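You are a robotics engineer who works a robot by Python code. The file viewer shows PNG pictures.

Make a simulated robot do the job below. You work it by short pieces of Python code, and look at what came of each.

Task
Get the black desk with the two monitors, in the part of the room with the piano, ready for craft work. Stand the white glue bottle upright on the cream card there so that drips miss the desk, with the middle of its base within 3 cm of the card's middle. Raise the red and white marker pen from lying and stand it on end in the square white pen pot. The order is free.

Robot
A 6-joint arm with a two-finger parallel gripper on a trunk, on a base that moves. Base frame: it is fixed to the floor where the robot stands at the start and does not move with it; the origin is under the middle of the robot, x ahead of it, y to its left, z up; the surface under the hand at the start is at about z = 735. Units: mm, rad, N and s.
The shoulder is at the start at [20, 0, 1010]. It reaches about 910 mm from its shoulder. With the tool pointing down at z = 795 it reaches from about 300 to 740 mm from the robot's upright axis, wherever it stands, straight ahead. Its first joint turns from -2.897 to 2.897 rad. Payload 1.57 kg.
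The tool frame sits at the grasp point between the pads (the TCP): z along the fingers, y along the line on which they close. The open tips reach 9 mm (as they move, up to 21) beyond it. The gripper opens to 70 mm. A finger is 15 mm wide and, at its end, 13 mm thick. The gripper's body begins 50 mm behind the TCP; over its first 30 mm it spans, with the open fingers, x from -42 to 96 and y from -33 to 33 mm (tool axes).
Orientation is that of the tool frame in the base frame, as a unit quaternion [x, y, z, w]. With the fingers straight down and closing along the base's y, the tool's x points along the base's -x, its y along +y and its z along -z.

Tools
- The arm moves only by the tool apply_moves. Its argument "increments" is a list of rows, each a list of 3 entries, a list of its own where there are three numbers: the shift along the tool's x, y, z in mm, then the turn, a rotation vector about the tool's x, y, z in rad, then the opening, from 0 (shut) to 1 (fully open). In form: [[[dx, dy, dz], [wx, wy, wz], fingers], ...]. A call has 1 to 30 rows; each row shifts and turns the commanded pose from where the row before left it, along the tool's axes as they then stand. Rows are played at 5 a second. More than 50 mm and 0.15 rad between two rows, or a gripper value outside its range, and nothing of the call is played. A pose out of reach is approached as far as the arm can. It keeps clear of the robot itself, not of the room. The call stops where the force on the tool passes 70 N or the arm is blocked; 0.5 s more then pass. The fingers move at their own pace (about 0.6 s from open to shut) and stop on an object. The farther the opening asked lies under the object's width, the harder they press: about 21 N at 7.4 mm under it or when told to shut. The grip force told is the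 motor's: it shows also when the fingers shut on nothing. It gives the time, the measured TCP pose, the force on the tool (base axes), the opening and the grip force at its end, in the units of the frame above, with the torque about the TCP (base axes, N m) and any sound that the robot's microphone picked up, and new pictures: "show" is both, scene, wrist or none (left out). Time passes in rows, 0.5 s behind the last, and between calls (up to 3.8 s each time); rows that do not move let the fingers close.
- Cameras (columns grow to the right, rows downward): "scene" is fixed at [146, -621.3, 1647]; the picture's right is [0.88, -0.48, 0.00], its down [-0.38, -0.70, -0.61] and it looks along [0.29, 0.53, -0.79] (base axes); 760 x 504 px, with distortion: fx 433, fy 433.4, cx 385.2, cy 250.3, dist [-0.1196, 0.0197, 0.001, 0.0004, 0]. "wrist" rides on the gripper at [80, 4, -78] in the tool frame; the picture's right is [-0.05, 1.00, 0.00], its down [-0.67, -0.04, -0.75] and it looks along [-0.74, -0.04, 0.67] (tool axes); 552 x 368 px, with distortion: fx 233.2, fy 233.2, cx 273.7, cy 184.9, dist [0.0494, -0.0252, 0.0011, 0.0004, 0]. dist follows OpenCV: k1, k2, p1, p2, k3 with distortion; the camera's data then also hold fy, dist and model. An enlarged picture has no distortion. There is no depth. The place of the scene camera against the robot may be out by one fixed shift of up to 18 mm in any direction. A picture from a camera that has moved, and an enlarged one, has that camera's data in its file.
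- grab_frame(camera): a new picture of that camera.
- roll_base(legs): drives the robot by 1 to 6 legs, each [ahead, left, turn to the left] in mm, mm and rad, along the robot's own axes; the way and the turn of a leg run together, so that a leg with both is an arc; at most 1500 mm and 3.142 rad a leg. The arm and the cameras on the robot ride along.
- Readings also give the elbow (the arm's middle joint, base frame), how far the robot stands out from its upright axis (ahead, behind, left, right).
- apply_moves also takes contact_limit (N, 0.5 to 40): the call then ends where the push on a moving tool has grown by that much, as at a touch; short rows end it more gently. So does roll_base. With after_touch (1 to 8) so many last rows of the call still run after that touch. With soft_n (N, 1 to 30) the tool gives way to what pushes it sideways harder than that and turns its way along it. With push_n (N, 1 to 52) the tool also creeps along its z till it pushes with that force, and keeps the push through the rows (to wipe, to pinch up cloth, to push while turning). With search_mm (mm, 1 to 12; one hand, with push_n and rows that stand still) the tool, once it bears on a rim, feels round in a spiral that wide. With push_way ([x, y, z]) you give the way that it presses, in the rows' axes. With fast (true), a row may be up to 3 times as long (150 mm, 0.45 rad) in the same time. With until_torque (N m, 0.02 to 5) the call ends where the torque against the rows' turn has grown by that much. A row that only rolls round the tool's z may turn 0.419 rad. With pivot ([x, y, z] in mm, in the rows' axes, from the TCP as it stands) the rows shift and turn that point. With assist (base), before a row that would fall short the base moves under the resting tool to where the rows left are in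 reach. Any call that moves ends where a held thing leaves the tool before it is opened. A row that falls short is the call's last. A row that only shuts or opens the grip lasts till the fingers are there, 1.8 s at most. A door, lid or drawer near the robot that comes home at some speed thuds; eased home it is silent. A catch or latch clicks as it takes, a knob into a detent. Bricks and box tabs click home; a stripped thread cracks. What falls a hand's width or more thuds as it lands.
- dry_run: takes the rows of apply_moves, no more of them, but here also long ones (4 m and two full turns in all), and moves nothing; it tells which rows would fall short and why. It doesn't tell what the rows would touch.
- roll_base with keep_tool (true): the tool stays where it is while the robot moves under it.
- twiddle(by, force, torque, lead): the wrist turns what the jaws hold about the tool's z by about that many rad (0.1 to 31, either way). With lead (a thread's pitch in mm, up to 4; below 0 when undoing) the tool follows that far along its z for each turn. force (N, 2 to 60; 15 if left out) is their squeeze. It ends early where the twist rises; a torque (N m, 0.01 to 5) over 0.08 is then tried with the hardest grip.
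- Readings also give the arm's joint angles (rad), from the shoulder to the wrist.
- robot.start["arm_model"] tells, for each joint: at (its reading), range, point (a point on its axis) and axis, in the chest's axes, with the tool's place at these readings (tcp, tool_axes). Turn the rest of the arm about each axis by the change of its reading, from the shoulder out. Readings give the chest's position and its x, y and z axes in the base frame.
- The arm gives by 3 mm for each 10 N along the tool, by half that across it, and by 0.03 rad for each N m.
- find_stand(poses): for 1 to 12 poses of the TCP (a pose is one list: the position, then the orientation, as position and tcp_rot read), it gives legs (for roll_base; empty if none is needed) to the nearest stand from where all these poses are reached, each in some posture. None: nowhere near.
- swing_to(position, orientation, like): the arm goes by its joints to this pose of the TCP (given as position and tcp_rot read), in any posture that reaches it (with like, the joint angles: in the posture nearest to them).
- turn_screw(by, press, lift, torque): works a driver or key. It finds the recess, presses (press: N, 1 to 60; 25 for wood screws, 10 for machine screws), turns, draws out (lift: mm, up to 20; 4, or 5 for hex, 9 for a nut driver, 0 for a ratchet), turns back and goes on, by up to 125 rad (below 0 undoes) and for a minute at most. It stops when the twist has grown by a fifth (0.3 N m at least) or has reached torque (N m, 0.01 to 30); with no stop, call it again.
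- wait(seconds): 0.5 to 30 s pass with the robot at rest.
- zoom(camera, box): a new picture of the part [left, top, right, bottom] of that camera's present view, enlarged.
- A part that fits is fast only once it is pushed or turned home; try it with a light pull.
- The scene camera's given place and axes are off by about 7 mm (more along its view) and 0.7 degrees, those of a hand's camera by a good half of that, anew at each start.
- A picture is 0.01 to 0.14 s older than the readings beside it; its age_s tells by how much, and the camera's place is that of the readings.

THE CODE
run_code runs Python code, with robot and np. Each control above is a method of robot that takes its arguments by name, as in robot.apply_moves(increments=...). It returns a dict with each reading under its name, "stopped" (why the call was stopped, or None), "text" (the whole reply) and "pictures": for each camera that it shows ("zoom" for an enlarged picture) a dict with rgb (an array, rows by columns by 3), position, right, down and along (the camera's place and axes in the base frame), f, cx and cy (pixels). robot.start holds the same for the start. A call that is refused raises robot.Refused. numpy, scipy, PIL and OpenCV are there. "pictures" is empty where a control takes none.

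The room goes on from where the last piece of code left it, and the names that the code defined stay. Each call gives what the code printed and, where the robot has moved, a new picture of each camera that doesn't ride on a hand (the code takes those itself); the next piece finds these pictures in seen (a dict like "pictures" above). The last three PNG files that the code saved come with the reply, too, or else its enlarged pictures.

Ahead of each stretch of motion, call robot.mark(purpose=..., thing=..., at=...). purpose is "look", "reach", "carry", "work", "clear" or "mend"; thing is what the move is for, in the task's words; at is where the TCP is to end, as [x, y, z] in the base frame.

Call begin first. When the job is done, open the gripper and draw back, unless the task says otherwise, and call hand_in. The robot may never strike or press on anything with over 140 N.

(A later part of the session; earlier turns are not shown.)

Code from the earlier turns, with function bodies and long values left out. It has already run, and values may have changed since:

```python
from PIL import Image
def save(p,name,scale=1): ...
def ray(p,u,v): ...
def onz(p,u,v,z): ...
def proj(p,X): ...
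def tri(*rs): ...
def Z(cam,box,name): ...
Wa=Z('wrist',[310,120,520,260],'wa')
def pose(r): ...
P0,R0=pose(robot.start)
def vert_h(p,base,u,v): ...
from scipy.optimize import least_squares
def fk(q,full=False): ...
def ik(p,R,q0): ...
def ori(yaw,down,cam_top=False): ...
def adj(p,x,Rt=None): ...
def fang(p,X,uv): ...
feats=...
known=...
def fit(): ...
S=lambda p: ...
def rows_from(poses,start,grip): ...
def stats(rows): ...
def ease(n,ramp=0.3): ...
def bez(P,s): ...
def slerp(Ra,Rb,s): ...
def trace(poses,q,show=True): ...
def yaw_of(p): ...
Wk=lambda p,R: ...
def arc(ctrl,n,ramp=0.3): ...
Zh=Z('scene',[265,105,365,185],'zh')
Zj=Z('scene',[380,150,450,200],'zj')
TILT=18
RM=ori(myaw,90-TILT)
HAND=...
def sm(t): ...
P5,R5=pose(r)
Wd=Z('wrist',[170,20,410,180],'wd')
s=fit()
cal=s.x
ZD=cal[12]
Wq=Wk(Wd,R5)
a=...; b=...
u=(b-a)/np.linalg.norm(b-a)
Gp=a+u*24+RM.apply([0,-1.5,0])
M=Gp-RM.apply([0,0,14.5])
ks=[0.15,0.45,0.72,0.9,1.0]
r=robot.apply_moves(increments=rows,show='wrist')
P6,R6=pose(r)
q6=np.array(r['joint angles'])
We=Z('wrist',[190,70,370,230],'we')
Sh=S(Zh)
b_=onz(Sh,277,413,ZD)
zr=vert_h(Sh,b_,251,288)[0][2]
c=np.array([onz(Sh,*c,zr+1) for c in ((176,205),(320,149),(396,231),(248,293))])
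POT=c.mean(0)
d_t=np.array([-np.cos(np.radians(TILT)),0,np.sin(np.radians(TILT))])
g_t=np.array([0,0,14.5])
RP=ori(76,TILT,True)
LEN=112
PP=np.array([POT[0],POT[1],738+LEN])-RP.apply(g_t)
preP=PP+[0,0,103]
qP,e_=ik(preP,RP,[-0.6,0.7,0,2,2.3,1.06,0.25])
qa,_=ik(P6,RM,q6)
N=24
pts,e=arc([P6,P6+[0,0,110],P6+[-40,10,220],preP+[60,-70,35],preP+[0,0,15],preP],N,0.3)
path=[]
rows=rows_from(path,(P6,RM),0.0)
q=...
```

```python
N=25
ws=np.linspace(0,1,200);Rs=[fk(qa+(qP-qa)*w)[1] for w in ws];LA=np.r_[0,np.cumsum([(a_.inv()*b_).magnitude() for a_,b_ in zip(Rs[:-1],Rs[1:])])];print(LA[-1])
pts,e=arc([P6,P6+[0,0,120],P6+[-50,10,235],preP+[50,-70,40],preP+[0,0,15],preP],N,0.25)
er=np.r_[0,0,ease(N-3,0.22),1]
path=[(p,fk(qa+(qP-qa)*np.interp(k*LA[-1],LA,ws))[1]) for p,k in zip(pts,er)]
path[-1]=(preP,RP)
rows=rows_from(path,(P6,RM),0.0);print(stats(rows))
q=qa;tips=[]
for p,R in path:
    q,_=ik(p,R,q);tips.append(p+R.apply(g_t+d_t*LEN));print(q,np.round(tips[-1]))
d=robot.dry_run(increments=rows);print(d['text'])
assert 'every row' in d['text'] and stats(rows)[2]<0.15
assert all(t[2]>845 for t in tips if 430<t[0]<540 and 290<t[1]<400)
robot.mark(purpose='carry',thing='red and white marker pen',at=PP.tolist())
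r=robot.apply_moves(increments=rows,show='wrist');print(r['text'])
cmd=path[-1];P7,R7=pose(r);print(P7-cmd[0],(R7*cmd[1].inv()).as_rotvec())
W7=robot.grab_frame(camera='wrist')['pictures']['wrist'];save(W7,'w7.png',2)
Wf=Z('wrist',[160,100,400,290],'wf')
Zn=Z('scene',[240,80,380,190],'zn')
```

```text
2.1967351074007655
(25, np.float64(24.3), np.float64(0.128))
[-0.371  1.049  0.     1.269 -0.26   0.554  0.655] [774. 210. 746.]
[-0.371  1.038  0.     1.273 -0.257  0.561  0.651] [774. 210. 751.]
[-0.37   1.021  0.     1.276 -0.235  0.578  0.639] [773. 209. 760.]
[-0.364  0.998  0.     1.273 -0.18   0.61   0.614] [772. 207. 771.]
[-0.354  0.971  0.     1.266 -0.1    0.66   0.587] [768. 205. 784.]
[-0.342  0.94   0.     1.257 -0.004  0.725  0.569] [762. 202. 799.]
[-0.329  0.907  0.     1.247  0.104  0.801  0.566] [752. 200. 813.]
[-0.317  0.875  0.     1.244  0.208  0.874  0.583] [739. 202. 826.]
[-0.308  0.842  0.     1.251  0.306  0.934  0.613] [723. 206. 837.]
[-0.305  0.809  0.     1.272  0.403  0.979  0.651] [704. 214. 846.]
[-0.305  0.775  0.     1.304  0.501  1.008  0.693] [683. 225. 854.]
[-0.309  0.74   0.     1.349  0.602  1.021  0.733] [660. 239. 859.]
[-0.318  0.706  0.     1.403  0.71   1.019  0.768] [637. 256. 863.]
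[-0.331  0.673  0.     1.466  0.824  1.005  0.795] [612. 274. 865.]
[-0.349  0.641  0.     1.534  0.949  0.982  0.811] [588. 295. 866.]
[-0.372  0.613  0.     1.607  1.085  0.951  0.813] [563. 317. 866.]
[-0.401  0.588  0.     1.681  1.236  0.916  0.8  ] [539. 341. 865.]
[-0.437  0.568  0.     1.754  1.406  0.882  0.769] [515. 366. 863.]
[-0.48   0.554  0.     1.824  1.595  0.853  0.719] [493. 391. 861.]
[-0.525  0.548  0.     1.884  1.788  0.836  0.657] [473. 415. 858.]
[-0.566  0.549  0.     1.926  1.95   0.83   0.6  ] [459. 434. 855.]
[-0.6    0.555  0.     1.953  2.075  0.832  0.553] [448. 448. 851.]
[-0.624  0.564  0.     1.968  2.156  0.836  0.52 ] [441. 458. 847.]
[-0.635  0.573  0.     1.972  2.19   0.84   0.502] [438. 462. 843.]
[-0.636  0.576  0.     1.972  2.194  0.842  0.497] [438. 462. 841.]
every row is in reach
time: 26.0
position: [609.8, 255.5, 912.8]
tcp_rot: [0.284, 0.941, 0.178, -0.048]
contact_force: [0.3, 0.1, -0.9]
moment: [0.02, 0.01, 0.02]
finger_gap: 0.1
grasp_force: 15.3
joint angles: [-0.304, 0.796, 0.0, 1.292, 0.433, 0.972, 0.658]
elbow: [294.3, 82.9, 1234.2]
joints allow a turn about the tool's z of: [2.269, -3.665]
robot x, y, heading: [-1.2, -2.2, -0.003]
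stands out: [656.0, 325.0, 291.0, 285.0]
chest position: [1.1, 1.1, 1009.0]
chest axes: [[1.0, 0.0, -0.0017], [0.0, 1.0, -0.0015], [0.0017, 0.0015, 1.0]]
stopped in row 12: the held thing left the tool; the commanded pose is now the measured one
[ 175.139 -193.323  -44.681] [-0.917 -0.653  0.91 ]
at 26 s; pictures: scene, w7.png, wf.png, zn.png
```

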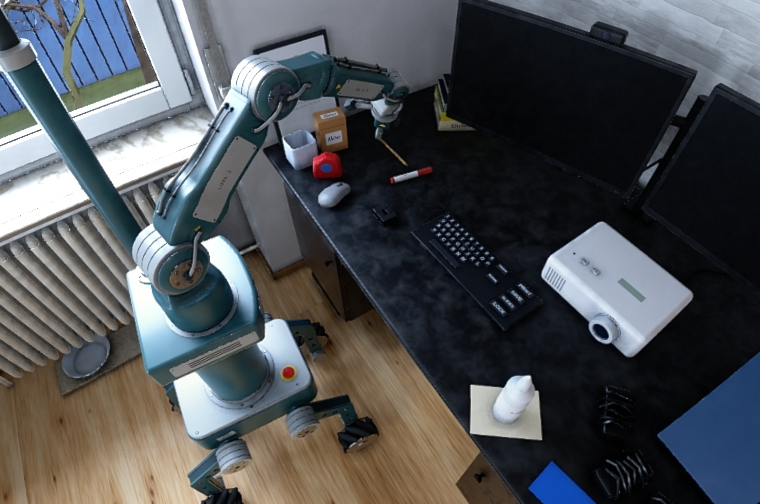

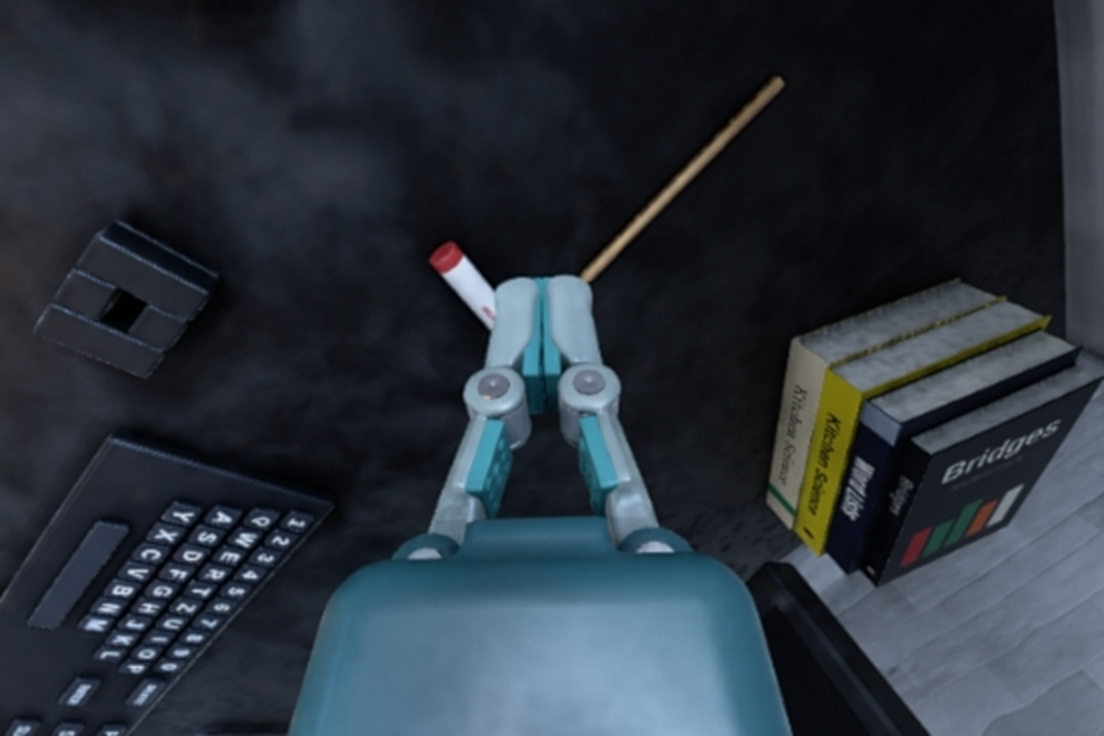

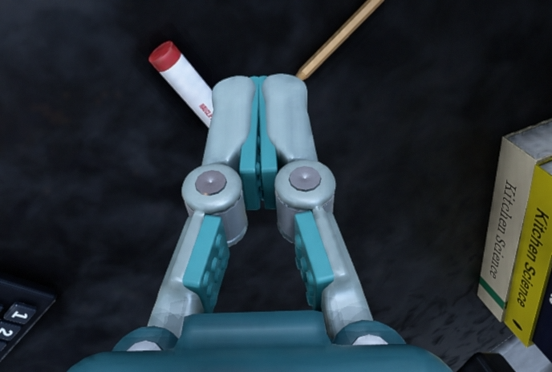

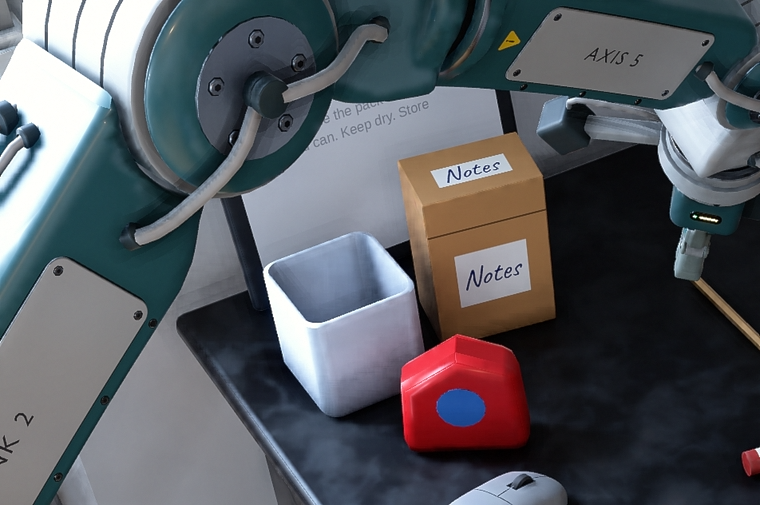

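```python
Zo=Z('scene',[380,150,450,200],'zo')
Zp=Z('scene',[350,95,420,150],'zp')
def tool_ray(p,uv,P,R):
    o,d=ray(p,*uv);return R.inv().apply(o-P),R.inv().apply(d)
# marker diameter from the scene zoom (before)
Sj=S(Zj)
def diam(p,e1,e2,ax):
    o,d1=ray(p,*e1);_,d2=ray(p,*e2);X=onz(p,(e1[0]+e2[0])/2,(e1[1]+e2[1])/2,ZD+9)
    n1=np.cross(d1,ax);n2=np.cross(d2,ax);n1/=np.linalg.norm(n1);n2/=np.linalg.norm(n2)
    return abs((X-o)@n1)+abs((X-o)@n2)
print('diam body',diam(Sj,(300,246),(316,301),u),'cap',diam(Sj,(470,189),(486,246),u))
Wq=Wk(We,R6)
o,d=tool_ray(Wq,(251,131),P6,R6)
o1,d1=tool_ray(Wq,(205,133),P6,R6);o2,d2=tool_ray(Wq,(297,129),P6,R6);ang=np.arccos(d1@d2)
for D in (17,18,19):
    X=o+d*(D/2/np.sin(ang/2));print(D,'tail centre',X,'world',P6+R6.apply(X),'axis z at pad edges',[X[2]+(X[0]-x)*np.tan(np.radians(18)) for x in (7.5,0,-7.5)])
Wq=Wk(Wf,R7)
for uv in ((258,76),(232,76),(285,74),(258,170),(258,209)):
    o,d=tool_ray(Wq,uv,P7,R7);print(uv,[o+d*(x-o[0])/d[0] for x in (7.5,0,-7.5)])
Wg=Z('wrist',[230,125,320,215],'wg')
```

```text
diam body 17.492605750865465 cap 18.28984856246059
17 tail centre [24.157  1.269  9.277] world [637.808 222.328 741.042] axis z at pad edges [np.float64(14.6893840796), np.float64(17.1262818013468), np.float64(19.563179523093595)]
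18 tail centre [20.683  0.965 14.323] world [642.644 221.633 737.334] axis z at pad edges [np.float64(18.606133548970515), np.float64(21.043031270717314), np.float64(23.47992899246411)]
19 tail centre [17.21   0.66  19.368] world [647.48  220.938 733.626] axis z at pad edges [np.float64(22.52288301834102), np.float64(24.959780740087815), np.float64(27.39667846183461)]
(258, 76) [array([ 7.5  ,  0.164, 20.467]), array([ 0.   , -0.414, 30.36 ]), array([-7.5  , -0.992, 40.252])]
(232, 76) [array([ 7.5 , -6.69, 21.03]), array([ 0.   , -7.963, 30.979]), array([-7.5  , -9.235, 40.929])]
(285, 74) [array([ 7.5  ,  7.232, 20.734]), array([ 0.   ,  7.369, 30.654]), array([-7.5  ,  7.507, 40.573])]
(258, 170) [array([  7.5  ,   0.343, -12.21 ]), array([ 0.   , -0.217, -5.626]), array([-7.5  , -0.777,  0.958])]
(258, 209) [array([  7.5  ,   0.399, -22.551]), array([  0.   ,  -0.155, -17.014]), array([ -7.5  ,  -0.71 , -11.477])]
at 26 s; pictures: zo.png, zp.png, wg.png
```

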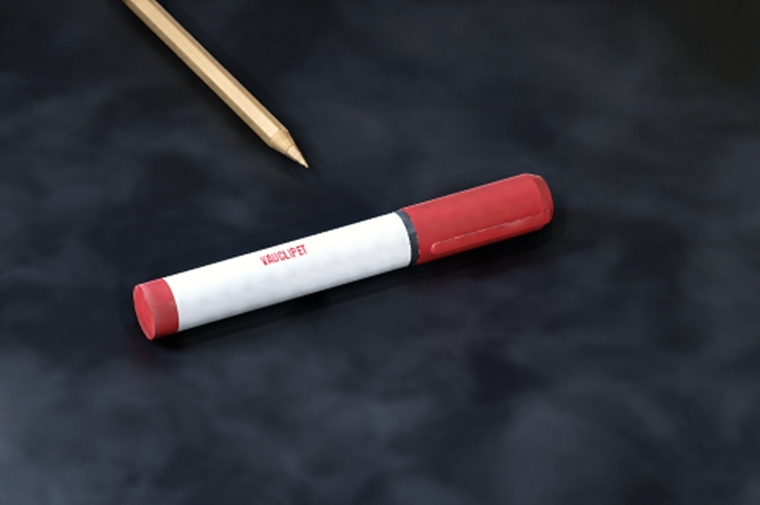

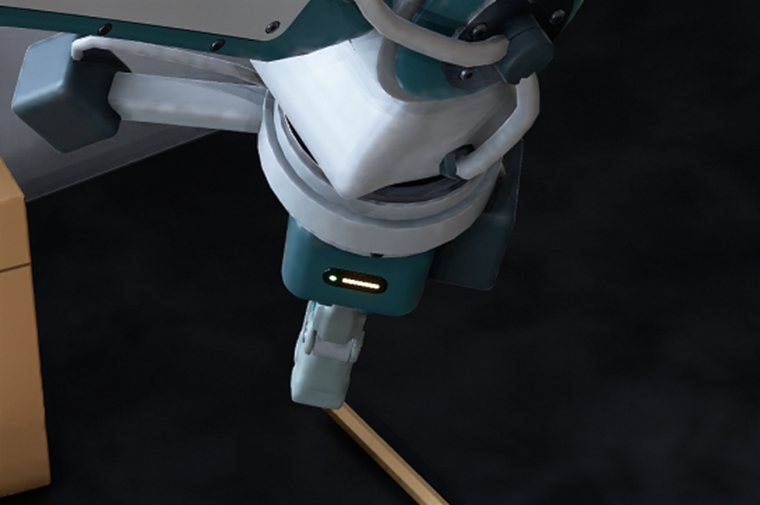

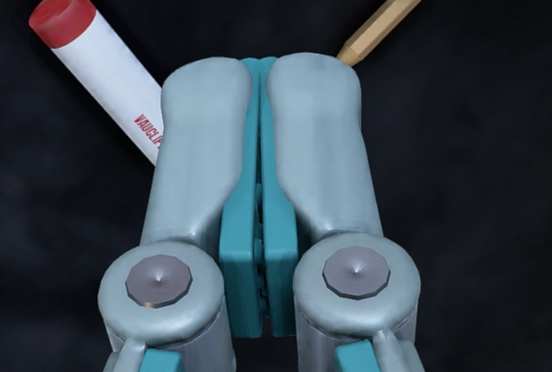

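```python
print('pencil tip raw',tri(ray(Wd,380,267),ray(We,421,258)),tri(ray(Wd,380,267),ray(We,421,258),ray(Wa,279,147)))
print('pencil tip cal',tri(ray(Wk(Wd,R5),380,267),ray(Wk(We,R6),421,258)))
print('tail',tri(ray(Wk(Wd,R5),245,125),ray(Wk(We,R6),251,131)))
Sj=S(Zj);So=S(Zo)
a0=onz(Sj,160,320,742);b0=onz(Sj,556,196,742);a1=onz(So,143,312,742);b1=onz(So,546,200,742)
print(a0,b0,a1,b1)
a2=a+(a1-a0);b2=b+(b1-b0);u2=(b2-a2)/np.linalg.norm(b2-a2);myaw2=np.degrees(np.arctan2(u2[1],u2[0]));print(a2,b2,myaw2,'wrist now',onz(Wk(Wf,R7),161,52,742))
for TL in (0,3,5):
    R_=ori(myaw2,90-TL);print(TL,ik(a2+u2*42-R_.apply([0,0,12]),R_,q6)[0])
    for yw in (58,62,66):
        print('  ',yw,ik(np.array([432,451,834.]),ori(yw,TL,True),qP)[0],ik(np.array([432,451,935.]),ori(yw,TL,True),qP)[0])
Sh=S(Zh)
for nm,uv in (('red base L',(383,458)),('red base R',(546,452))): print(nm,onz(Sh,*uv,734))
bl=onz(Sh,383,458,734);sh=vert_h(Sh,bl,385,375)[0];print('shoulder',sh,'back',onz(Sh,374,343,sh[2]),'peak back',onz(Sh,450,299,815))
```

```text
pencil tip raw (array([725.354, 264.145, 731.989]), [0.2, 0.2]) (array([709.861, 261.099, 739.394]), [2.6, 0.7, 2.1])
pencil tip cal (array([725.536, 265.32 , 731.645]), [0.2, 0.2])
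tail (array([645.568, 220.554, 734.894]), [0.7, 0.7])
[637.637 219.263 742.   ] [774.338 208.387 742.   ] [634.835 224.881 742.   ] [770.577 208.326 742.   ]
[635.61  226.223 742.71 ] [768.375 209.244 742.71 ] -7.287569822911721 wrist now [634.938 225.544 742.   ]
0 [-0.326  1.283  0.     0.762 -0.     1.096  0.453]
   58 [-0.751  0.982  0.     1.976  2.876  1.393  0.048] [-0.751  0.715  0.     2.075  2.864  1.231  0.094]
   62 [-0.721  0.985  0.     1.962  2.774  1.389  0.069] [-0.721  0.72   0.     2.061  2.758  1.235  0.132]
   66 [-0.693  0.989  0.     1.945  2.674  1.385  0.093] [-0.693  0.727  0.     2.043  2.654  1.239  0.171]
3 [-0.333  1.24   0.     0.851 -0.028  1.003  0.474]
   58 [-0.751  0.955  0.     1.988  2.873  1.327  0.052] [-0.751  0.689  0.     2.08   2.856  1.16   0.103]
   62 [-0.722  0.959  0.     1.975  2.77   1.324  0.075] [-0.722  0.695  0.     2.066  2.748  1.164  0.143]
   66 [-0.693  0.963  0.     1.957  2.668  1.321  0.1  ] [-0.693  0.702  0.     2.048  2.641  1.17   0.185]
5 [-0.337  1.216  0.     0.904 -0.048  0.944  0.491]
   58 [-0.752  0.938  0.     1.995  2.87   1.282  0.056] [-0.752  0.673  0.     2.082  2.851  1.111  0.109]
   62 [-0.722  0.941  0.     1.982  2.766  1.279  0.08 ] [-0.722  0.679  0.     2.068  2.74   1.116  0.152]
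   66 [-0.694  0.946  0.     1.964  2.663  1.277  0.106] [-0.694  0.686  0.     2.05   2.631  1.123  0.195]
red base L [437.187 361.15  734.   ]
red base R [511.969 324.98  734.   ]
shoulder [440.969 359.998 787.246] back [449.47  383.87  787.246] peak back [485.367 363.814 815.   ]
at 26 s; pictures: none, as the robot has not moved
```

```python
TILT=3;RM=ori(myaw2,90-TILT)
GOFF=42
Gp=a2+u2*GOFF+RM.apply([0,-1.0,0]);Gp[2]=741
M=Gp-RM.apply([0,0,12]);preM=M+[0,0,32]
pts,e=arc([P7,P7+[30,-20,-30],preM+[-5,3,45],preM],9,0.35)
path=[(p,slerp(R7,RM,sm(k/0.95)*0.4+0.6*min(1,k/0.97))) for p,k in zip(pts,e)]
rows=rows_from(path,(P7,R7),[0.1,0.25,0.4,0.48,0.48,0.48,0.48,0.48,0.48]);print(stats(rows),M)
d=robot.dry_run(increments=rows);print(d['text']);assert 'every row' in d['text']
robot.mark(purpose='mend',thing='red and white marker pen',at=M.tolist())
r=robot.apply_moves(increments=rows,show='wrist');print(r['text'])
cmd=path[-1];P8,R8=pose(r);print(P8-cmd[0],(R8*cmd[1].inv()).as_rotvec())
W8=robot.grab_frame(camera='wrist')['pictures']['wrist'];save(W8,'w8.png',2)
Wh=Z('wrist',[150,40,430,226],'wh')
```

```text
(9, np.float64(25.9), np.float64(0.127)) [676.521 219.983 752.984]
every row is in reach
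time: 28.2
position: [676.4, 219.8, 782.9]
tcp_rot: [0.059, 0.998, 0.002, 0.023]
contact_force: [0.7, -0.4, -1.1]
moment: [0.02, -0.03, -0.01]
finger_gap: 33.3
grasp_force: 0.1
joint angles: [-0.326, 1.176, 0.0, 0.892, -0.016, 1.025, 0.452]
elbow: [352.9, 112.2, 1114.4]
joints allow a turn about the tool's z of: [2.443, -3.316]
robot x, y, heading: [-1.2, -2.2, -0.003]
stands out: [721.0, 325.0, 290.0, 285.0]
chest position: [1.4, 1.3, 1009.0]
chest axes: [[1.0, 0.0, -0.0019], [0.0, 1.0, -0.0017], [0.0019, 0.0017, 1.0]]
[-0.121 -0.183 -2.084] [0.007 0.006 0.009]
at 28 s; pictures: scene, w8.png, wh.png
```

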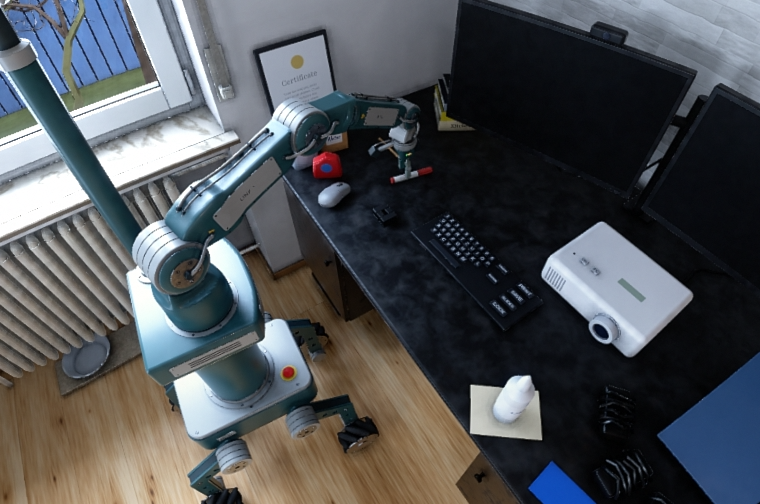

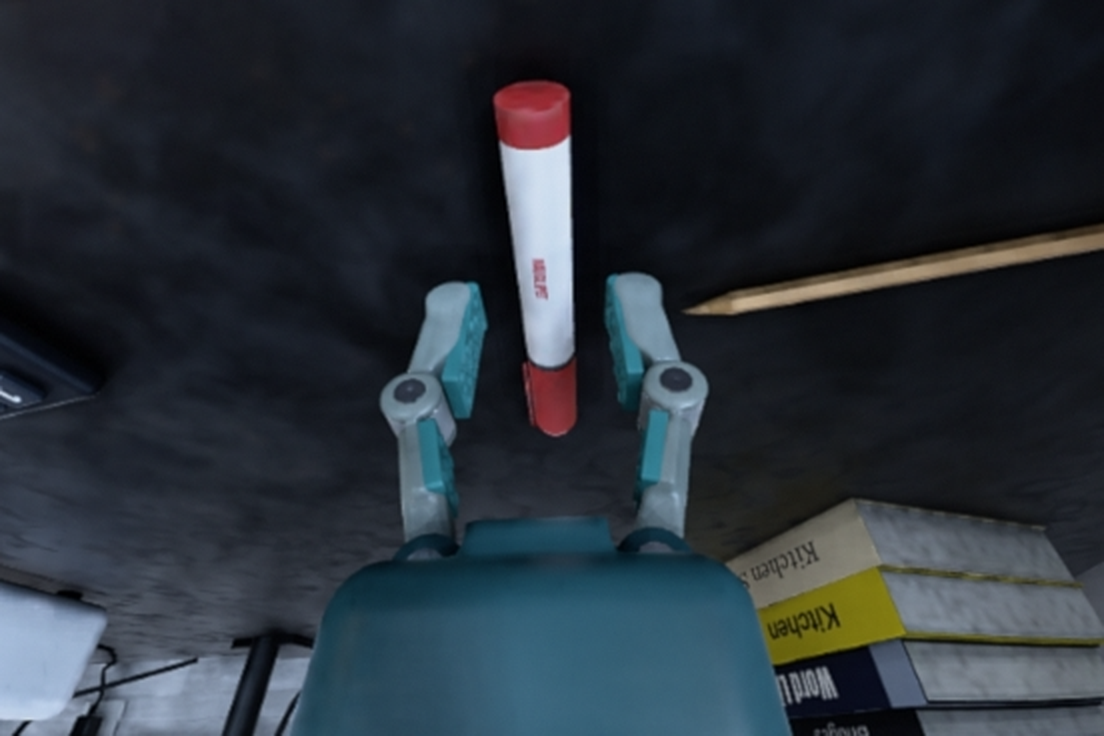

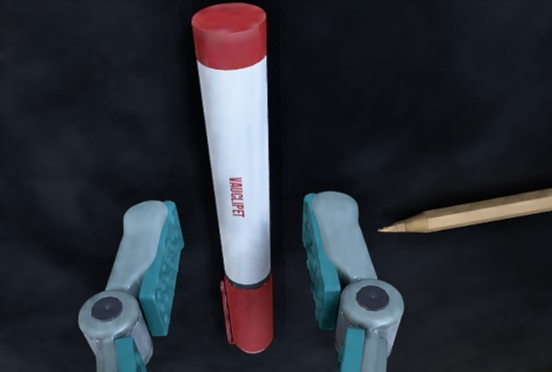

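```python
Wq=Wk(Wh,R8)
print('pencil tip',tri(ray(Wk(Wd,R5),380,267),ray(Wq,377,230)),tri(ray(Wk(We,R6),421,258),ray(Wq,377,230)))
for z in (739,742):
    ta=onz(Wq,229,20,z);tb=onz(Wq,253,341,z);print(z,R8.inv().apply(ta-P8),R8.inv().apply(tb-P8),np.linalg.norm(onz(Wq,191,22,z)-onz(Wq,267,17,z)))
ys=[]
for uv in ((173,201),(309,194)):
    o,d=tool_ray(Wq,uv,P8,R8);X=o+d*(7.5-o[0])/d[0];ys.append(X[1]);print(X)
la=R8.inv().apply(ta-P8);lb=R8.inv().apply(tb-P8)
dy=float(np.interp(0,[lb[0],la[0]],[lb[1],la[1]])-np.mean(ys));print('dy',dy,'yaw',np.degrees(np.arctan2(lb[1]-la[1],la[0]-lb[0])))
assert abs(dy)<4
dn=R8.inv().apply([0,0,-1.])
rows=[[(dn*s_+[0,dy*(i==0),0]).tolist(),[0,0,0],0.48] for i,s_ in enumerate([12,9,4,2.5,2,2,2,2,2,2])]
r=robot.apply_moves(increments=rows,contact_limit=2.5,show='wrist');print(r['text'])
P9,R9=pose(r)
Wi=Z('wrist',[170,60,390,226],'wi')
Zq=Z('scene',[370,140,450,200],'zq')
```

```text
pencil tip (array([704.457, 260.545, 745.73 ]), [0.7, 0.7]) (array([713.619, 262.61 , 736.7  ]), [0.7, 0.7])
739 [42.701 -0.427 41.992] [-95.638  -0.804  48.314] 17.689571091036132
742 [43.724 -0.28  38.943] [-91.056  -0.648  45.102] 17.23442895162458
[  7.5   -17.536  21.132]
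[ 7.5   17.782 21.375]
dy -0.52232638692371 yaw -0.15625357395069667
time: 30.4
position: [677.0, 220.0, 755.6]
tcp_rot: [0.059, 0.998, 0.002, 0.023]
contact_force: [-0.3, 0.4, 0.7]
moment: [-0.03, -0.03, 0.02]
finger_gap: 33.3
grasp_force: 0.2
joint angles: [-0.325, 1.229, 0.0, 0.869, -0.016, 0.997, 0.452]
elbow: [353.9, 114.2, 1096.4]
joints allow a turn about the tool's z of: [2.443, -3.316]
robot x, y, heading: [-1.2, -2.2, -0.003]
stands out: [722.0, 325.0, 290.0, 285.0]
chest position: [1.3, 1.2, 1009.0]
chest axes: [[1.0, 0.0, -0.0019], [0.0, 1.0, -0.0016], [0.0019, 0.0016, 1.0]]
stopped in row 6: the force on the tool changed by as much as was asked; the commanded pose now lies on the row's line, as far along as the tool got
at 30 s; pictures: scene, wi.png, zq.png
```

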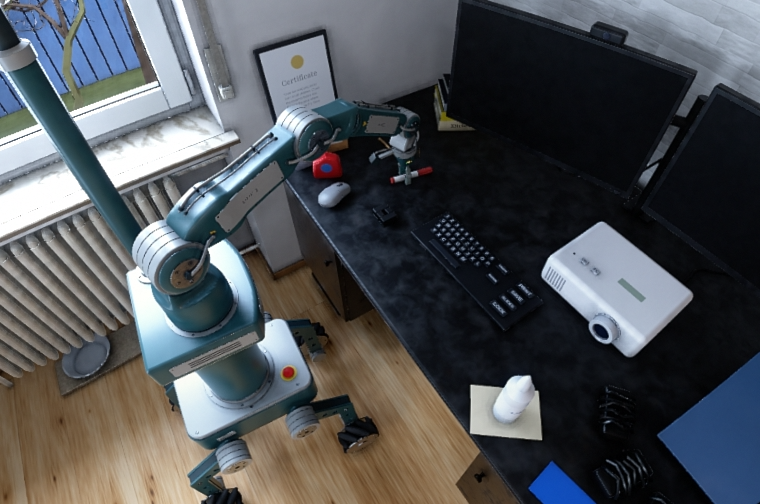

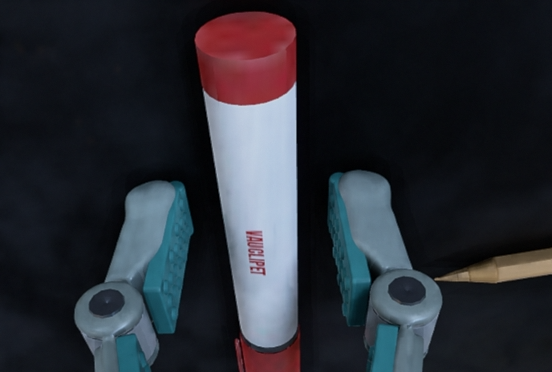

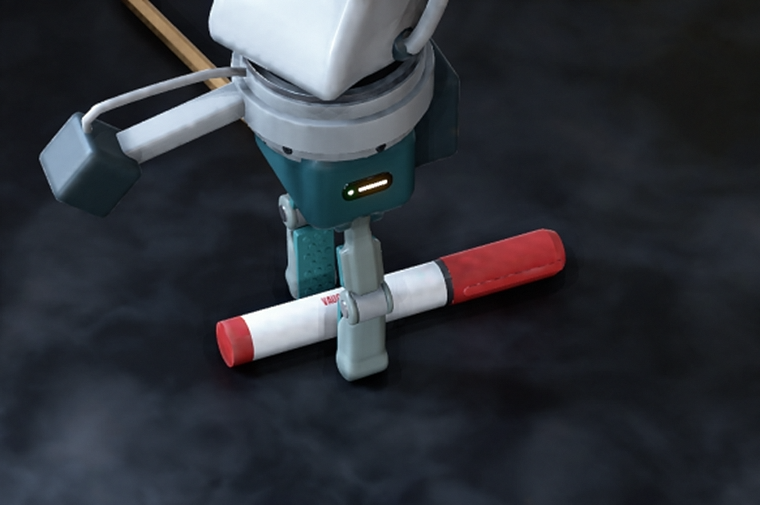

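```python
up=R9.inv().apply([0,0,1.])
robot.mark(purpose='mend',thing='red and white marker pen',at=(P9+[0,0,0.6]).tolist())
r=robot.apply_moves(increments=[[(up*0.6).tolist(),[0,0,0],0.0],[[0,0,0],[0,0,0],0.0],[[0,0,0],[0,0,0],0.0]]);print(r['text'])
P10,R10=pose(r)
Wj=Z('wrist',[170,60,390,226],'wj')
assert r['finger_gap']>13
robot.mark(purpose='carry',thing='red and white marker pen',at=(P10+[0,0,25]).tolist())
r=robot.apply_moves(increments=[[(up*s_).tolist(),[0,0,0],0.0] for s_ in (2,5,7,7,4)]);print(r['text'])
P11,R11=pose(r);q11=np.array(r['joint angles'])
Wl=Z('wrist',[170,60,390,226],'wl')
Zr=Z('scene',[370,135,450,195],'zr')
```

```text
time: 31.5
position: [678.3, 219.2, 756.1]
tcp_rot: [0.06, 0.998, 0.001, 0.023]
contact_force: [0.8, -0.6, 1.9]
mean force: [0.07, -0.88, 2.37]
moment: [-0.02, -0.02, 0.02]
finger_gap: 16.4
grasp_force: 21.2
joint angles: [-0.325, 1.229, 0.0, 0.864, -0.017, 1.002, 0.454]
elbow: [355.1, 115.0, 1094.1]
joints allow a turn about the tool's z of: [2.443, -3.316]
robot x, y, heading: [-1.2, -2.2, -0.003]
stands out: [722.0, 325.0, 290.0, 285.0]
chest position: [1.2, 1.1, 1009.0]
chest axes: [[1.0, 0.0, -0.0018], [0.0, 1.0, -0.0015], [0.0018, 0.0015, 1.0]]
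time: 32.9
position: [675.6, 219.7, 781.7]
tcp_rot: [0.058, 0.998, 0.001, 0.023]
contact_force: [-0.3, -0.2, 0.6]
moment: [0.04, -0.01, -0.01]
finger_gap: 16.4
grasp_force: 20.0
joint angles: [-0.325, 1.178, 0.0, 0.894, -0.016, 1.025, 0.452]
elbow: [352.9, 110.2, 1116.0]
joints allow a turn about the tool's z of: [2.443, -3.316]
robot x, y, heading: [-1.2, -2.2, -0.003]
stands out: [721.0, 325.0, 290.0, 285.0]
chest position: [1.3, 1.2, 1009.0]
chest axes: [[1.0, 0.0, -0.0019], [0.0, 1.0, -0.0016], [0.0019, 0.0016, 1.0]]
at 33 s; pictures: scene, wj.png, wl.png, zr.png
```

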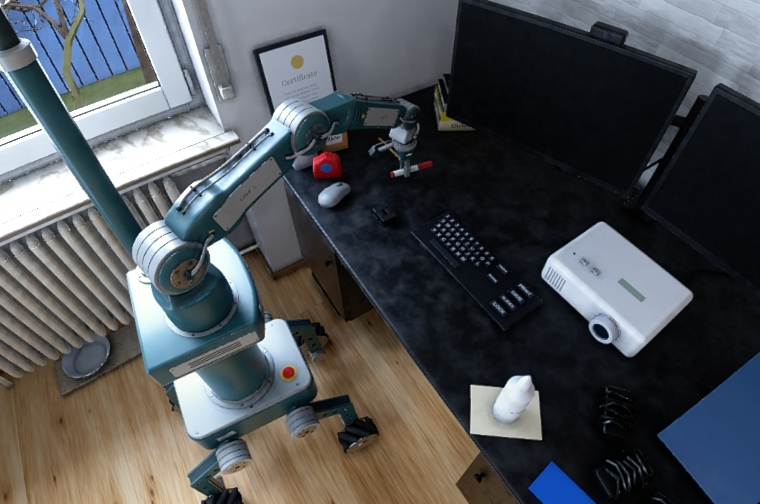

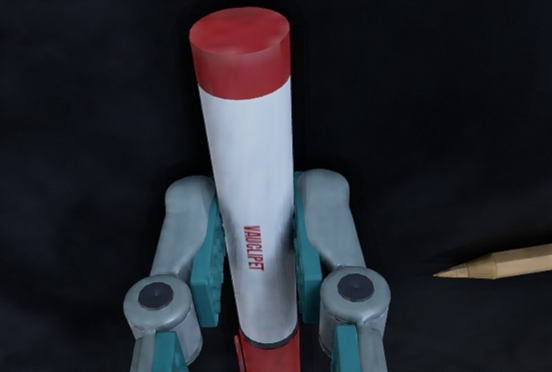

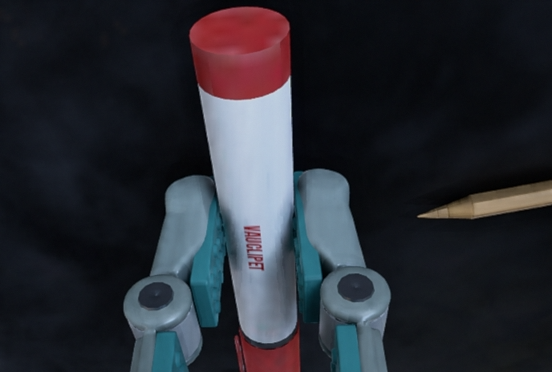

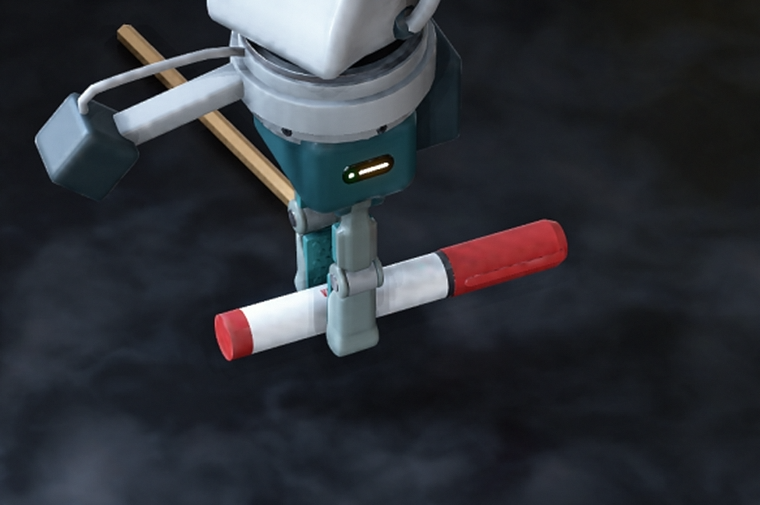

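```python
def fit():
    X0=[tri(*[ray(p,*uv) for p,_,uv in ob])[0] for _,ob in feats]
    def f(x):
        r=[x[:3]/10,x[3:6]/0.008,x[6:9]/2.5,x[9:12]/0.005,[(x[12]-735.2)/0.8]]
        for i,(h,ob) in enumerate(feats):
            X=x[13+3*i:16+3*i]
            if h is not None:r.append([(X[2]-x[12]-h)/1.0])
            for p,Rt,uv in ob:
                if Rt is None: r.append(fang(adj(p,x[:6]),X,uv)/1.0)
                else: r.append(fang(adj(p,x[6:12],Rt),X,uv)/np.hypot(4,1300/np.linalg.norm(X-p['position'])))
        for p,Rt,X,uv in known:
            r.append(fang(adj(p,x[:6]) if Rt is None else adj(p,x[6:12],Rt),X,uv)/(2.5 if Rt is None else 15))
        return np.concatenate(r)
    return least_squares(f,np.r_[np.zeros(12),735,np.ravel(X0)],x_scale='jac')
feats[0][1].extend([(We,R6,(421,258)),(Wh,R8,(377,230)),(Wj,R10,(433,275))])
s=fit();cal=s.x;ZD=cal[12];print(cal[:13],2*s.cost);print(cal[13:].reshape(-1,3))
Sh=S(Zh)
b_=onz(Sh,277,413,ZD);zr=vert_h(Sh,b_,251,288)[0][2];print('rim',zr)
c=np.array([onz(Sh,*c,zr+1) for c in ((176,205),(320,149),(396,231),(248,293))]);POT=c.mean(0);print(c,POT)
# marker in the tool
hx=R10.apply([-1,0,0.]);hx[2]=0;hx/=np.linalg.norm(hx);d_t=R10.inv().apply(hx);print('d_t',d_t)
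zax=ZD+8.8
tl=R10.inv().apply(onz(Wk(Wj,R10),240,31,zax)-P10);print('tail',tl)
g_t=np.array([0,0,(P10[2]-zax)]);LEN=135.5-tl[0];print(g_t,LEN)
tilt=np.degrees(np.arcsin(d_t[2]))
RP=ori(63,tilt,True);print(RP.apply(d_t))
PP=np.array([POT[0],POT[1],ZD+4+LEN])-RP.apply(g_t);preP=PP+[0,0,100];print(PP)
qP,e_=ik(preP,RP,[-0.72,0.7,0,2,2.7,1.16,0.15]);print(qP,e_,ik(PP,RP,qP))
qa,_=ik(P11,R11,q11)
N=28
ws=np.linspace(0,1,200);Rs=[fk(qa+(qP-qa)*w)[1] for w in ws];LA=np.r_[0,np.cumsum([(a_.inv()*b_).magnitude() for a_,b_ in zip(Rs[:-1],Rs[1:])])];print(LA[-1])
pts,e=arc([P11,P11+[-10,0,100],P11+[-90,15,195],preP+[50,-70,40],preP+[0,0,15],preP],N,0.25)
er=np.r_[0,ease(N-2,0.22),1]
path=[(p,fk(qa+(qP-qa)*np.interp(k*LA[-1],LA,ws))[1]) for p,k in zip(pts,er)]
path[-1]=(preP,RP)
rows=rows_from(path,(P11,R11),0.0);print(stats(rows))
q=qa
for p,R in path:
    q,_=ik(p,R,q);H=p+R.apply(HAND)
    print(np.round(p),q,'tip',np.round(p+R.apply(g_t+d_t*LEN)),'wrist',np.round(p+R.apply([0,0,-191])),'low',round(H[:,2].min()))
print(robot.dry_run(increments=rows)['text'])
```

```text
[  2.564  -1.899  -2.75    0.013  -0.005  -0.005   2.239   1.036  -0.373
  -0.001  -0.005   0.003 734.797] 15.77944742468357
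[[ 714.015  262.886  737.642]
 [ 636.723  219.854  743.546]
 [ 580.783   21.366  741.109]
 [ 595.89  -496.385  735.331]
 [ 475.403 -411.454  735.038]
 [ 740.33   106.903  924.826]]
rim 815.4127724785989
[[391.217 497.116 816.413]
 [472.98  505.379 816.413]
 [480.887 423.794 816.413]
 [398.035 414.074 816.413]] [435.78  460.091 816.413]
d_t [-0.999 -0.     0.046]
tail [44.039  0.617 10.501]
[ 0.     0.    12.503] 91.46139783081617
[-0.  0. -1.]
[430.109 448.962 830.831]
[-0.714  0.707  0.     2.069  2.724  1.187  0.146] 3.6498458270882646e-08 (array([-0.714,  0.969,  0.   ,  1.974,  2.745,  1.342,  0.076]), 1.6182308476736706e-07)
2.430312199237704
(28, np.float64(20.6), np.float64(0.12))
[675. 220. 783.] [-0.329  1.187  0.     0.876 -0.018  1.035  0.454] tip [767. 209. 771.] wrist [667. 220. 974.] low 774
[675. 220. 788.] [-0.327  1.18   0.     0.877 -0.007  1.045  0.449] tip [766. 209. 774.] wrist [667. 218. 978.] low 778
[674. 220. 795.] [-0.32   1.172  0.     0.871  0.026  1.069  0.434] tip [765. 209. 780.] wrist [670. 214. 986.] low 784
[672. 220. 805.] [-0.308  1.163  0.     0.86   0.078  1.108  0.414] tip [762. 209. 786.] wrist [674. 207. 995.] low 792
[668. 221. 818.] [-0.292  1.153  0.     0.847  0.148  1.161  0.393] tip [757. 209. 795.] wrist [ 679.  197. 1007.] low 802
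[663. 223. 833.] [-0.274  1.141  0.     0.835  0.233  1.224  0.377] tip [750. 210. 804.] wrist [ 683.  185. 1019.] low 814
[655. 226. 850.] [-0.254  1.125  0.     0.833  0.332  1.292  0.371] tip [740. 213. 814.] wrist [ 687.  172. 1031.] low 828
[645. 230. 868.] [-0.237  1.102  0.     0.852  0.434  1.348  0.376] tip [726. 218. 824.] wrist [ 687.  160. 1040.] low 842
[634. 237. 883.] [-0.224  1.074  0.     0.891  0.535  1.389  0.387] tip [711. 225. 833.] wrist [ 685.  150. 1046.] low 855
[621. 245. 898.] [-0.215  1.042  0.     0.947  0.636  1.413  0.401] tip [694. 233. 841.] wrist [ 679.  143. 1049.] low 867
[608. 254. 910.] [-0.21   1.007  0.     1.018  0.739  1.424  0.415] tip [676. 244. 848.] wrist [ 670.  137. 1048.] low 878
[594. 265. 921.] [-0.209  0.97   0.     1.1    0.845  1.424  0.426] tip [657. 256. 853.] wrist [ 658.  135. 1045.] low 888
[580. 277. 930.] [-0.213  0.933  0.     1.19   0.953  1.413  0.433] tip [638. 270. 857.] wrist [ 644.  134. 1039.] low 897
[566. 290. 938.] [-0.221  0.897  0.     1.285  1.065  1.396  0.435] tip [618. 285. 861.] wrist [ 626.  135. 1031.] low 905
[552. 304. 943.] [-0.234  0.862  0.     1.383  1.182  1.373  0.431] tip [598. 300. 863.] wrist [ 607.  139. 1022.] low 912
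[538. 318. 948.] [-0.253  0.829  0.     1.482  1.306  1.347  0.42 ] tip [578. 317. 865.] wrist [ 584.  145. 1013.] low 915
[524. 333. 951.] [-0.278  0.798  0.     1.58   1.438  1.319  0.403] tip [559. 333. 865.] wrist [ 559.  153. 1003.] low 914
[510. 348. 953.] [-0.31   0.77   0.     1.676  1.58   1.291  0.379] tip [540. 351. 865.] wrist [532. 163. 993.] low 913
[496. 364. 954.] [-0.35   0.744  0.     1.767  1.734  1.265  0.349] tip [522. 368. 865.] wrist [504. 175. 983.] low 912
[483. 380. 954.] [-0.399  0.722  0.     1.852  1.899  1.242  0.315] tip [504. 386. 863.] wrist [474. 190. 975.] low 911
[470. 396. 952.] [-0.458  0.704  0.     1.927  2.077  1.222  0.277] tip [487. 403. 861.] wrist [443. 207. 967.] low 906
[459. 411. 950.] [-0.523  0.692  0.     1.988  2.259  1.206  0.241] tip [471. 420. 858.] wrist [413. 226. 960.] low 903
[449. 423. 947.] [-0.584  0.686  0.     2.028  2.417  1.195  0.21 ] tip [459. 433. 855.] wrist [389. 242. 956.] low 900
[441. 434. 943.] [-0.636  0.685  0.     2.053  2.545  1.187  0.185] tip [449. 444. 851.] wrist [369. 257. 951.] low 898
[436. 441. 939.] [-0.676  0.689  0.     2.065  2.64   1.182  0.167] tip [442. 452. 847.] wrist [355. 268. 948.] low 896
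[432. 446. 936.] [-0.703  0.695  0.     2.07   2.7    1.181  0.154] tip [438. 458. 844.] wrist [347. 276. 944.] low 893
[430. 449. 932.] [-0.713  0.703  0.     2.069  2.723  1.185  0.148] tip [436. 460. 840.] wrist [344. 279. 941.] low 890
[430. 449. 931.] [-0.714  0.707  0.     2.069  2.724  1.187  0.146] tip [436. 460. 839.] wrist [343. 279. 940.] low 888
every row is in reach
at 33 s; pictures: scene
```

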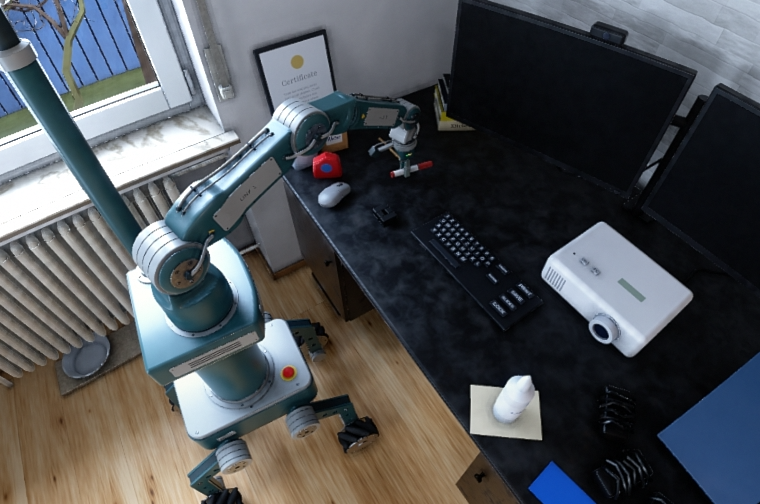

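```python
robot.mark(purpose='carry',thing='red and white marker pen',at=PP.tolist())
r=robot.apply_moves(increments=rows,show='wrist');print(r['text'])
cmd=path[-1];P12,R12=pose(r);q12=np.array(r['joint angles']);print(P12-cmd[0],(R12*cmd[1].inv()).as_rotvec())
W12=robot.grab_frame(camera='wrist')['pictures']['wrist'];save(W12,'w12.png',2)
Wm=Z('wrist',[170,60,390,226],'wm')
Wn=Z('wrist',[160,130,400,290],'wn')
Zs=Z('scene',[230,85,370,190],'zs')
```

```text
time: 38.7
position: [433.0, 452.2, 929.5]
tcp_rot: [0.616, 0.378, 0.59, -0.36]
contact_force: [0.4, -0.7, -0.5]
moment: [0.02, 0.02, -0.01]
finger_gap: 16.4
grasp_force: 21.4
joint angles: [-0.712, 0.707, 0.0, 2.066, 2.728, 1.189, 0.143]
elbow: [220.8, 173.1, 1261.4]
joints allow a turn about the tool's z of: [2.793, -3.142]
robot x, y, heading: [-1.2, -2.2, -0.003]
stands out: [460.0, 326.0, 480.0, 285.0]
chest position: [0.8, 3.0, 1008.4]
chest axes: [[1.0, 0.0, -0.0011], [0.0, 1.0, -0.0022], [0.0011, 0.0022, 1.0]]
[ 2.891  3.238 -1.331] [-0.    -0.003 -0.001]
at 39 s; pictures: scene, wm.png, wn.png, zs.png
```

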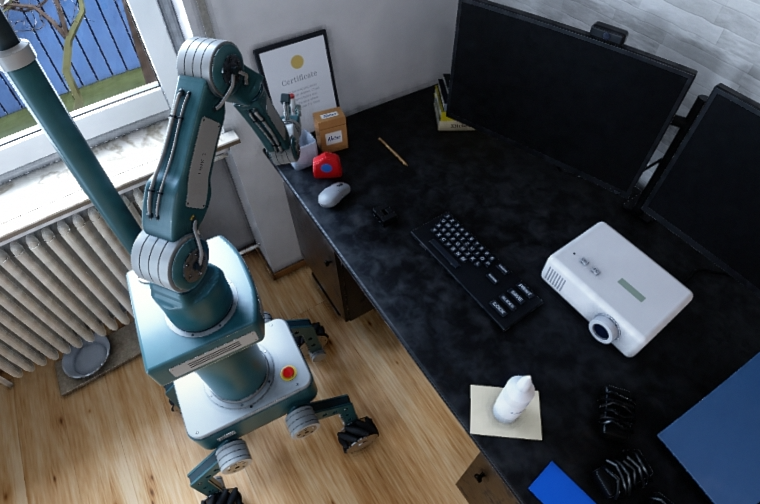

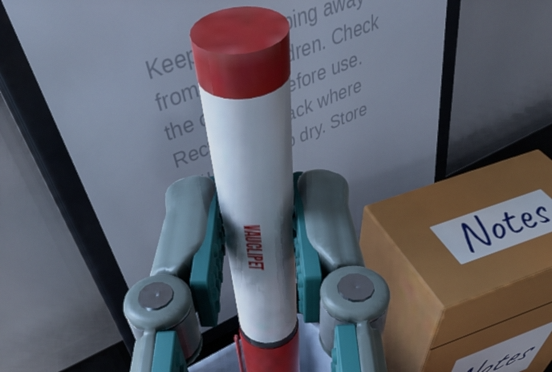

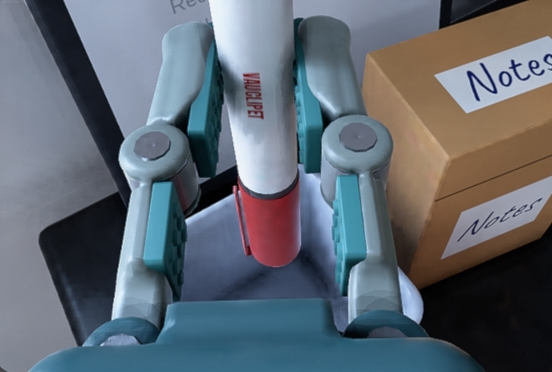

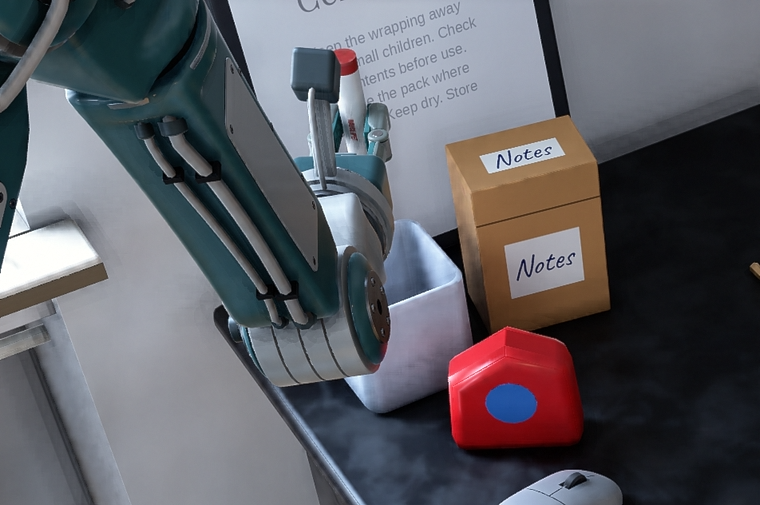

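```python
from PIL import ImageDraw
Wq=Wk(Wn,R12);Sh=S(Zh)
for nm,us,uw in (('notes near top',(404,120),(449,158)),('notes left top',(369,57),(366,55)),('notes lid line',(410,165),(435,201))):
    print(nm,tri(ray(Sh,*us),ray(Wq,*uw)))
print('rim pts',[onz(Wq,*uv,zr+1) for uv in ((423,305),(187,217),(233,195),(400,268))])
im=Image.fromarray(Wn['rgb']).resize((1104,744),Image.LANCZOS);dr=ImageDraw.Draw(im)
dr.polygon([tuple(2*proj(Wq,x)) for x in c],outline='yellow')
for X in (P12+R12.apply(g_t+d_t*LEN),P12+R12.apply(g_t-d_t*44)):
    x,y=2*proj(Wq,X);dr.ellipse([x-3,y-3,x+3,y+3],fill='lime');print(X)
im.save('ov.png')
print('marker axis',R12.apply(d_t))
bl=onz(Sh,383,458,ZD);sh=vert_h(Sh,bl,385,375)[0]
for X in (sh,onz(Sh,374,343,sh[2]),onz(Sh,450,299,816),onz(Sh,449,333,816),onz(Sh,376,400,765)):
    print('red in tool at the end',X,RP.inv().apply(X-PP))
```

```text
notes near top (array([505.708, 457.669, 853.85 ]), [1.4, 1.4])
notes left top (array([511.21 , 517.012, 853.155]), [1.2, 1.2])
notes lid line (array([504.862, 456.351, 827.687]), [1.1, 1.1])
rim pts [array([480.53 , 428.089, 816.413]), array([418.126, 505.042, 816.413]), array([439.741, 505.289, 816.413]), array([481.892, 443.866, 816.413])]
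[438.92  463.319 837.481]
[438.572 463.323 972.942]
marker axis [ 0.003 -0.    -1.   ]
red in tool at the end [439.249 359.132 787.883] [-46.377  48.925 -73.844]
red in tool at the end [447.681 382.956 787.883] [-45.23   45.623 -48.815]
red in tool at the end [483.372 362.484 816.   ] [-17.236  86.718 -52.137]
red in tool at the end [472.597 339.252 816.   ] [-18.407  87.664 -77.702]
red in tool at the end [439.539 368.846 765.   ] [-68.834  44.774 -64.018]
at 39 s; pictures: ov.png
```

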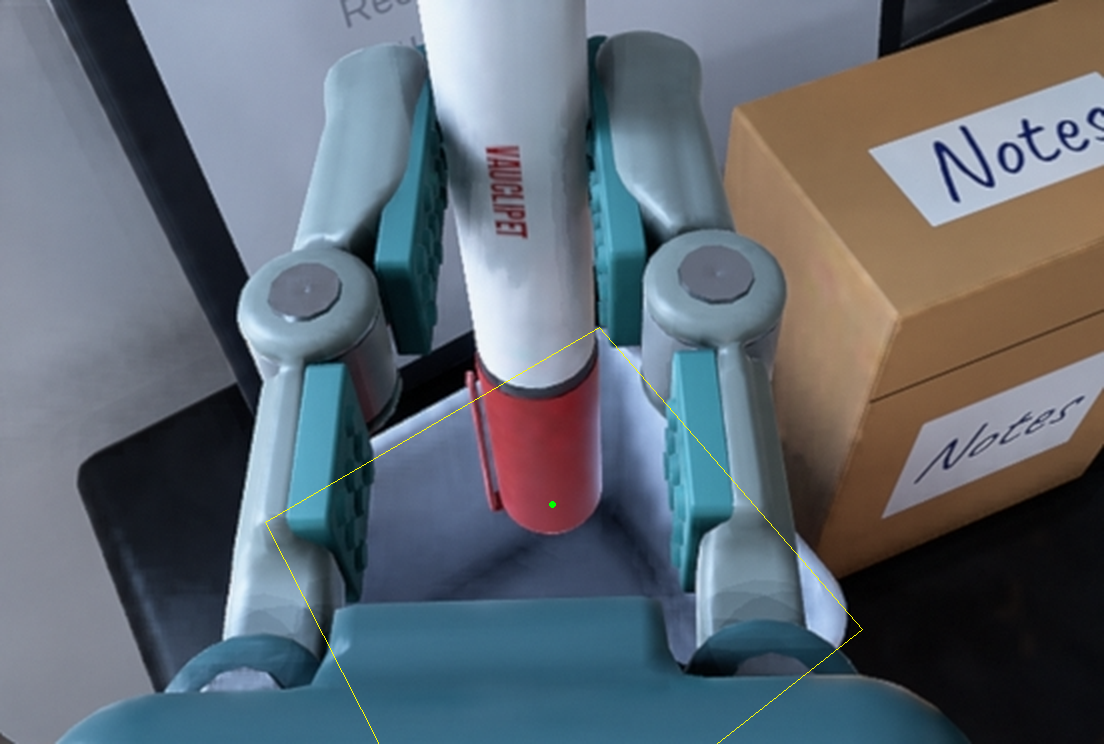

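```python
Rc=cmd[1];hdir=np.array([np.cos(np.radians(63)),np.sin(np.radians(63)),0])
tgt=P12-hdir*4+[0,0,-80]
robot.mark(purpose='carry',thing='red and white marker pen',at=[float(tgt[0]),float(tgt[1]),831.0])
rows=rows_from([(P12+(tgt-P12)*k,Rc) for k in ease(6,0.35)],(P12,Rc),0.0);print(stats(rows))
r=robot.apply_moves(increments=rows);print(r['text'])
assert r['stopped'] is None and np.linalg.norm(r['contact_force'])<3
dn=Rc.inv().apply([0,0,-1.])
r=robot.apply_moves(increments=[[(dn*s_).tolist(),[0,0,0],0.0] for s_ in (5,4,3,2,1.5,1.5,1.5,1.5,1.5,1.5)],contact_limit=2.0);print(r['text'])
P13,R13=pose(r);q13=np.array(r['joint angles'])
W13=robot.grab_frame(camera='wrist')['pictures']['wrist']
Wo=Z('wrist',[170,60,390,226],'wo')
Wp=Z('wrist',[110,90,450,317],'wp')
Zt=Z('scene',[245,105,355,185],'zt')
```

```text
(6, np.float64(20.5), np.float64(0.0))
time: 40.1
position: [431.4, 446.8, 849.1]
tcp_rot: [0.616, 0.378, 0.591, -0.36]
contact_force: [-0.6, 0.0, 0.1]
moment: [0.0, 0.02, -0.03]
finger_gap: 16.4
grasp_force: 21.3
joint angles: [-0.707, 0.915, 0.0, 2.011, 2.74, 1.328, 0.082]
elbow: [258.3, 201.3, 1202.0]
joints allow a turn about the tool's z of: [2.793, -2.967]
robot x, y, heading: [-1.2, -2.2, -0.003]
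stands out: [459.0, 326.0, 475.0, 285.0]
chest position: [0.9, 3.1, 1008.4]
chest axes: [[1.0, 0.0, -0.0012], [0.0, 1.0, -0.0022], [0.0012, 0.0022, 1.0]]
time: 42.6
position: [432.1, 447.0, 830.8]
tcp_rot: [0.616, 0.377, 0.59, -0.36]
contact_force: [-0.7, 0.4, 0.8]
moment: [0.02, 0.0, -0.01]
finger_gap: 16.4
grasp_force: 20.9
joint angles: [-0.707, 0.965, 0.0, 1.984, 2.744, 1.351, 0.072]
elbow: [262.4, 206.8, 1185.1]
joints allow a turn about the tool's z of: [2.793, -2.967]
robot x, y, heading: [-1.2, -2.2, -0.003]
stands out: [459.0, 326.0, 476.0, 285.0]
chest position: [0.9, 2.9, 1008.4]
chest axes: [[1.0, 0.0, -0.0012], [0.0, 1.0, -0.0021], [0.0012, 0.0021, 1.0]]
stopped in row 10: the force on the tool changed by as much as was asked; the commanded pose now lies on the row's line, as far along as the tool got
at 43 s; pictures: scene, wo.png, wp.png, zt.png
```

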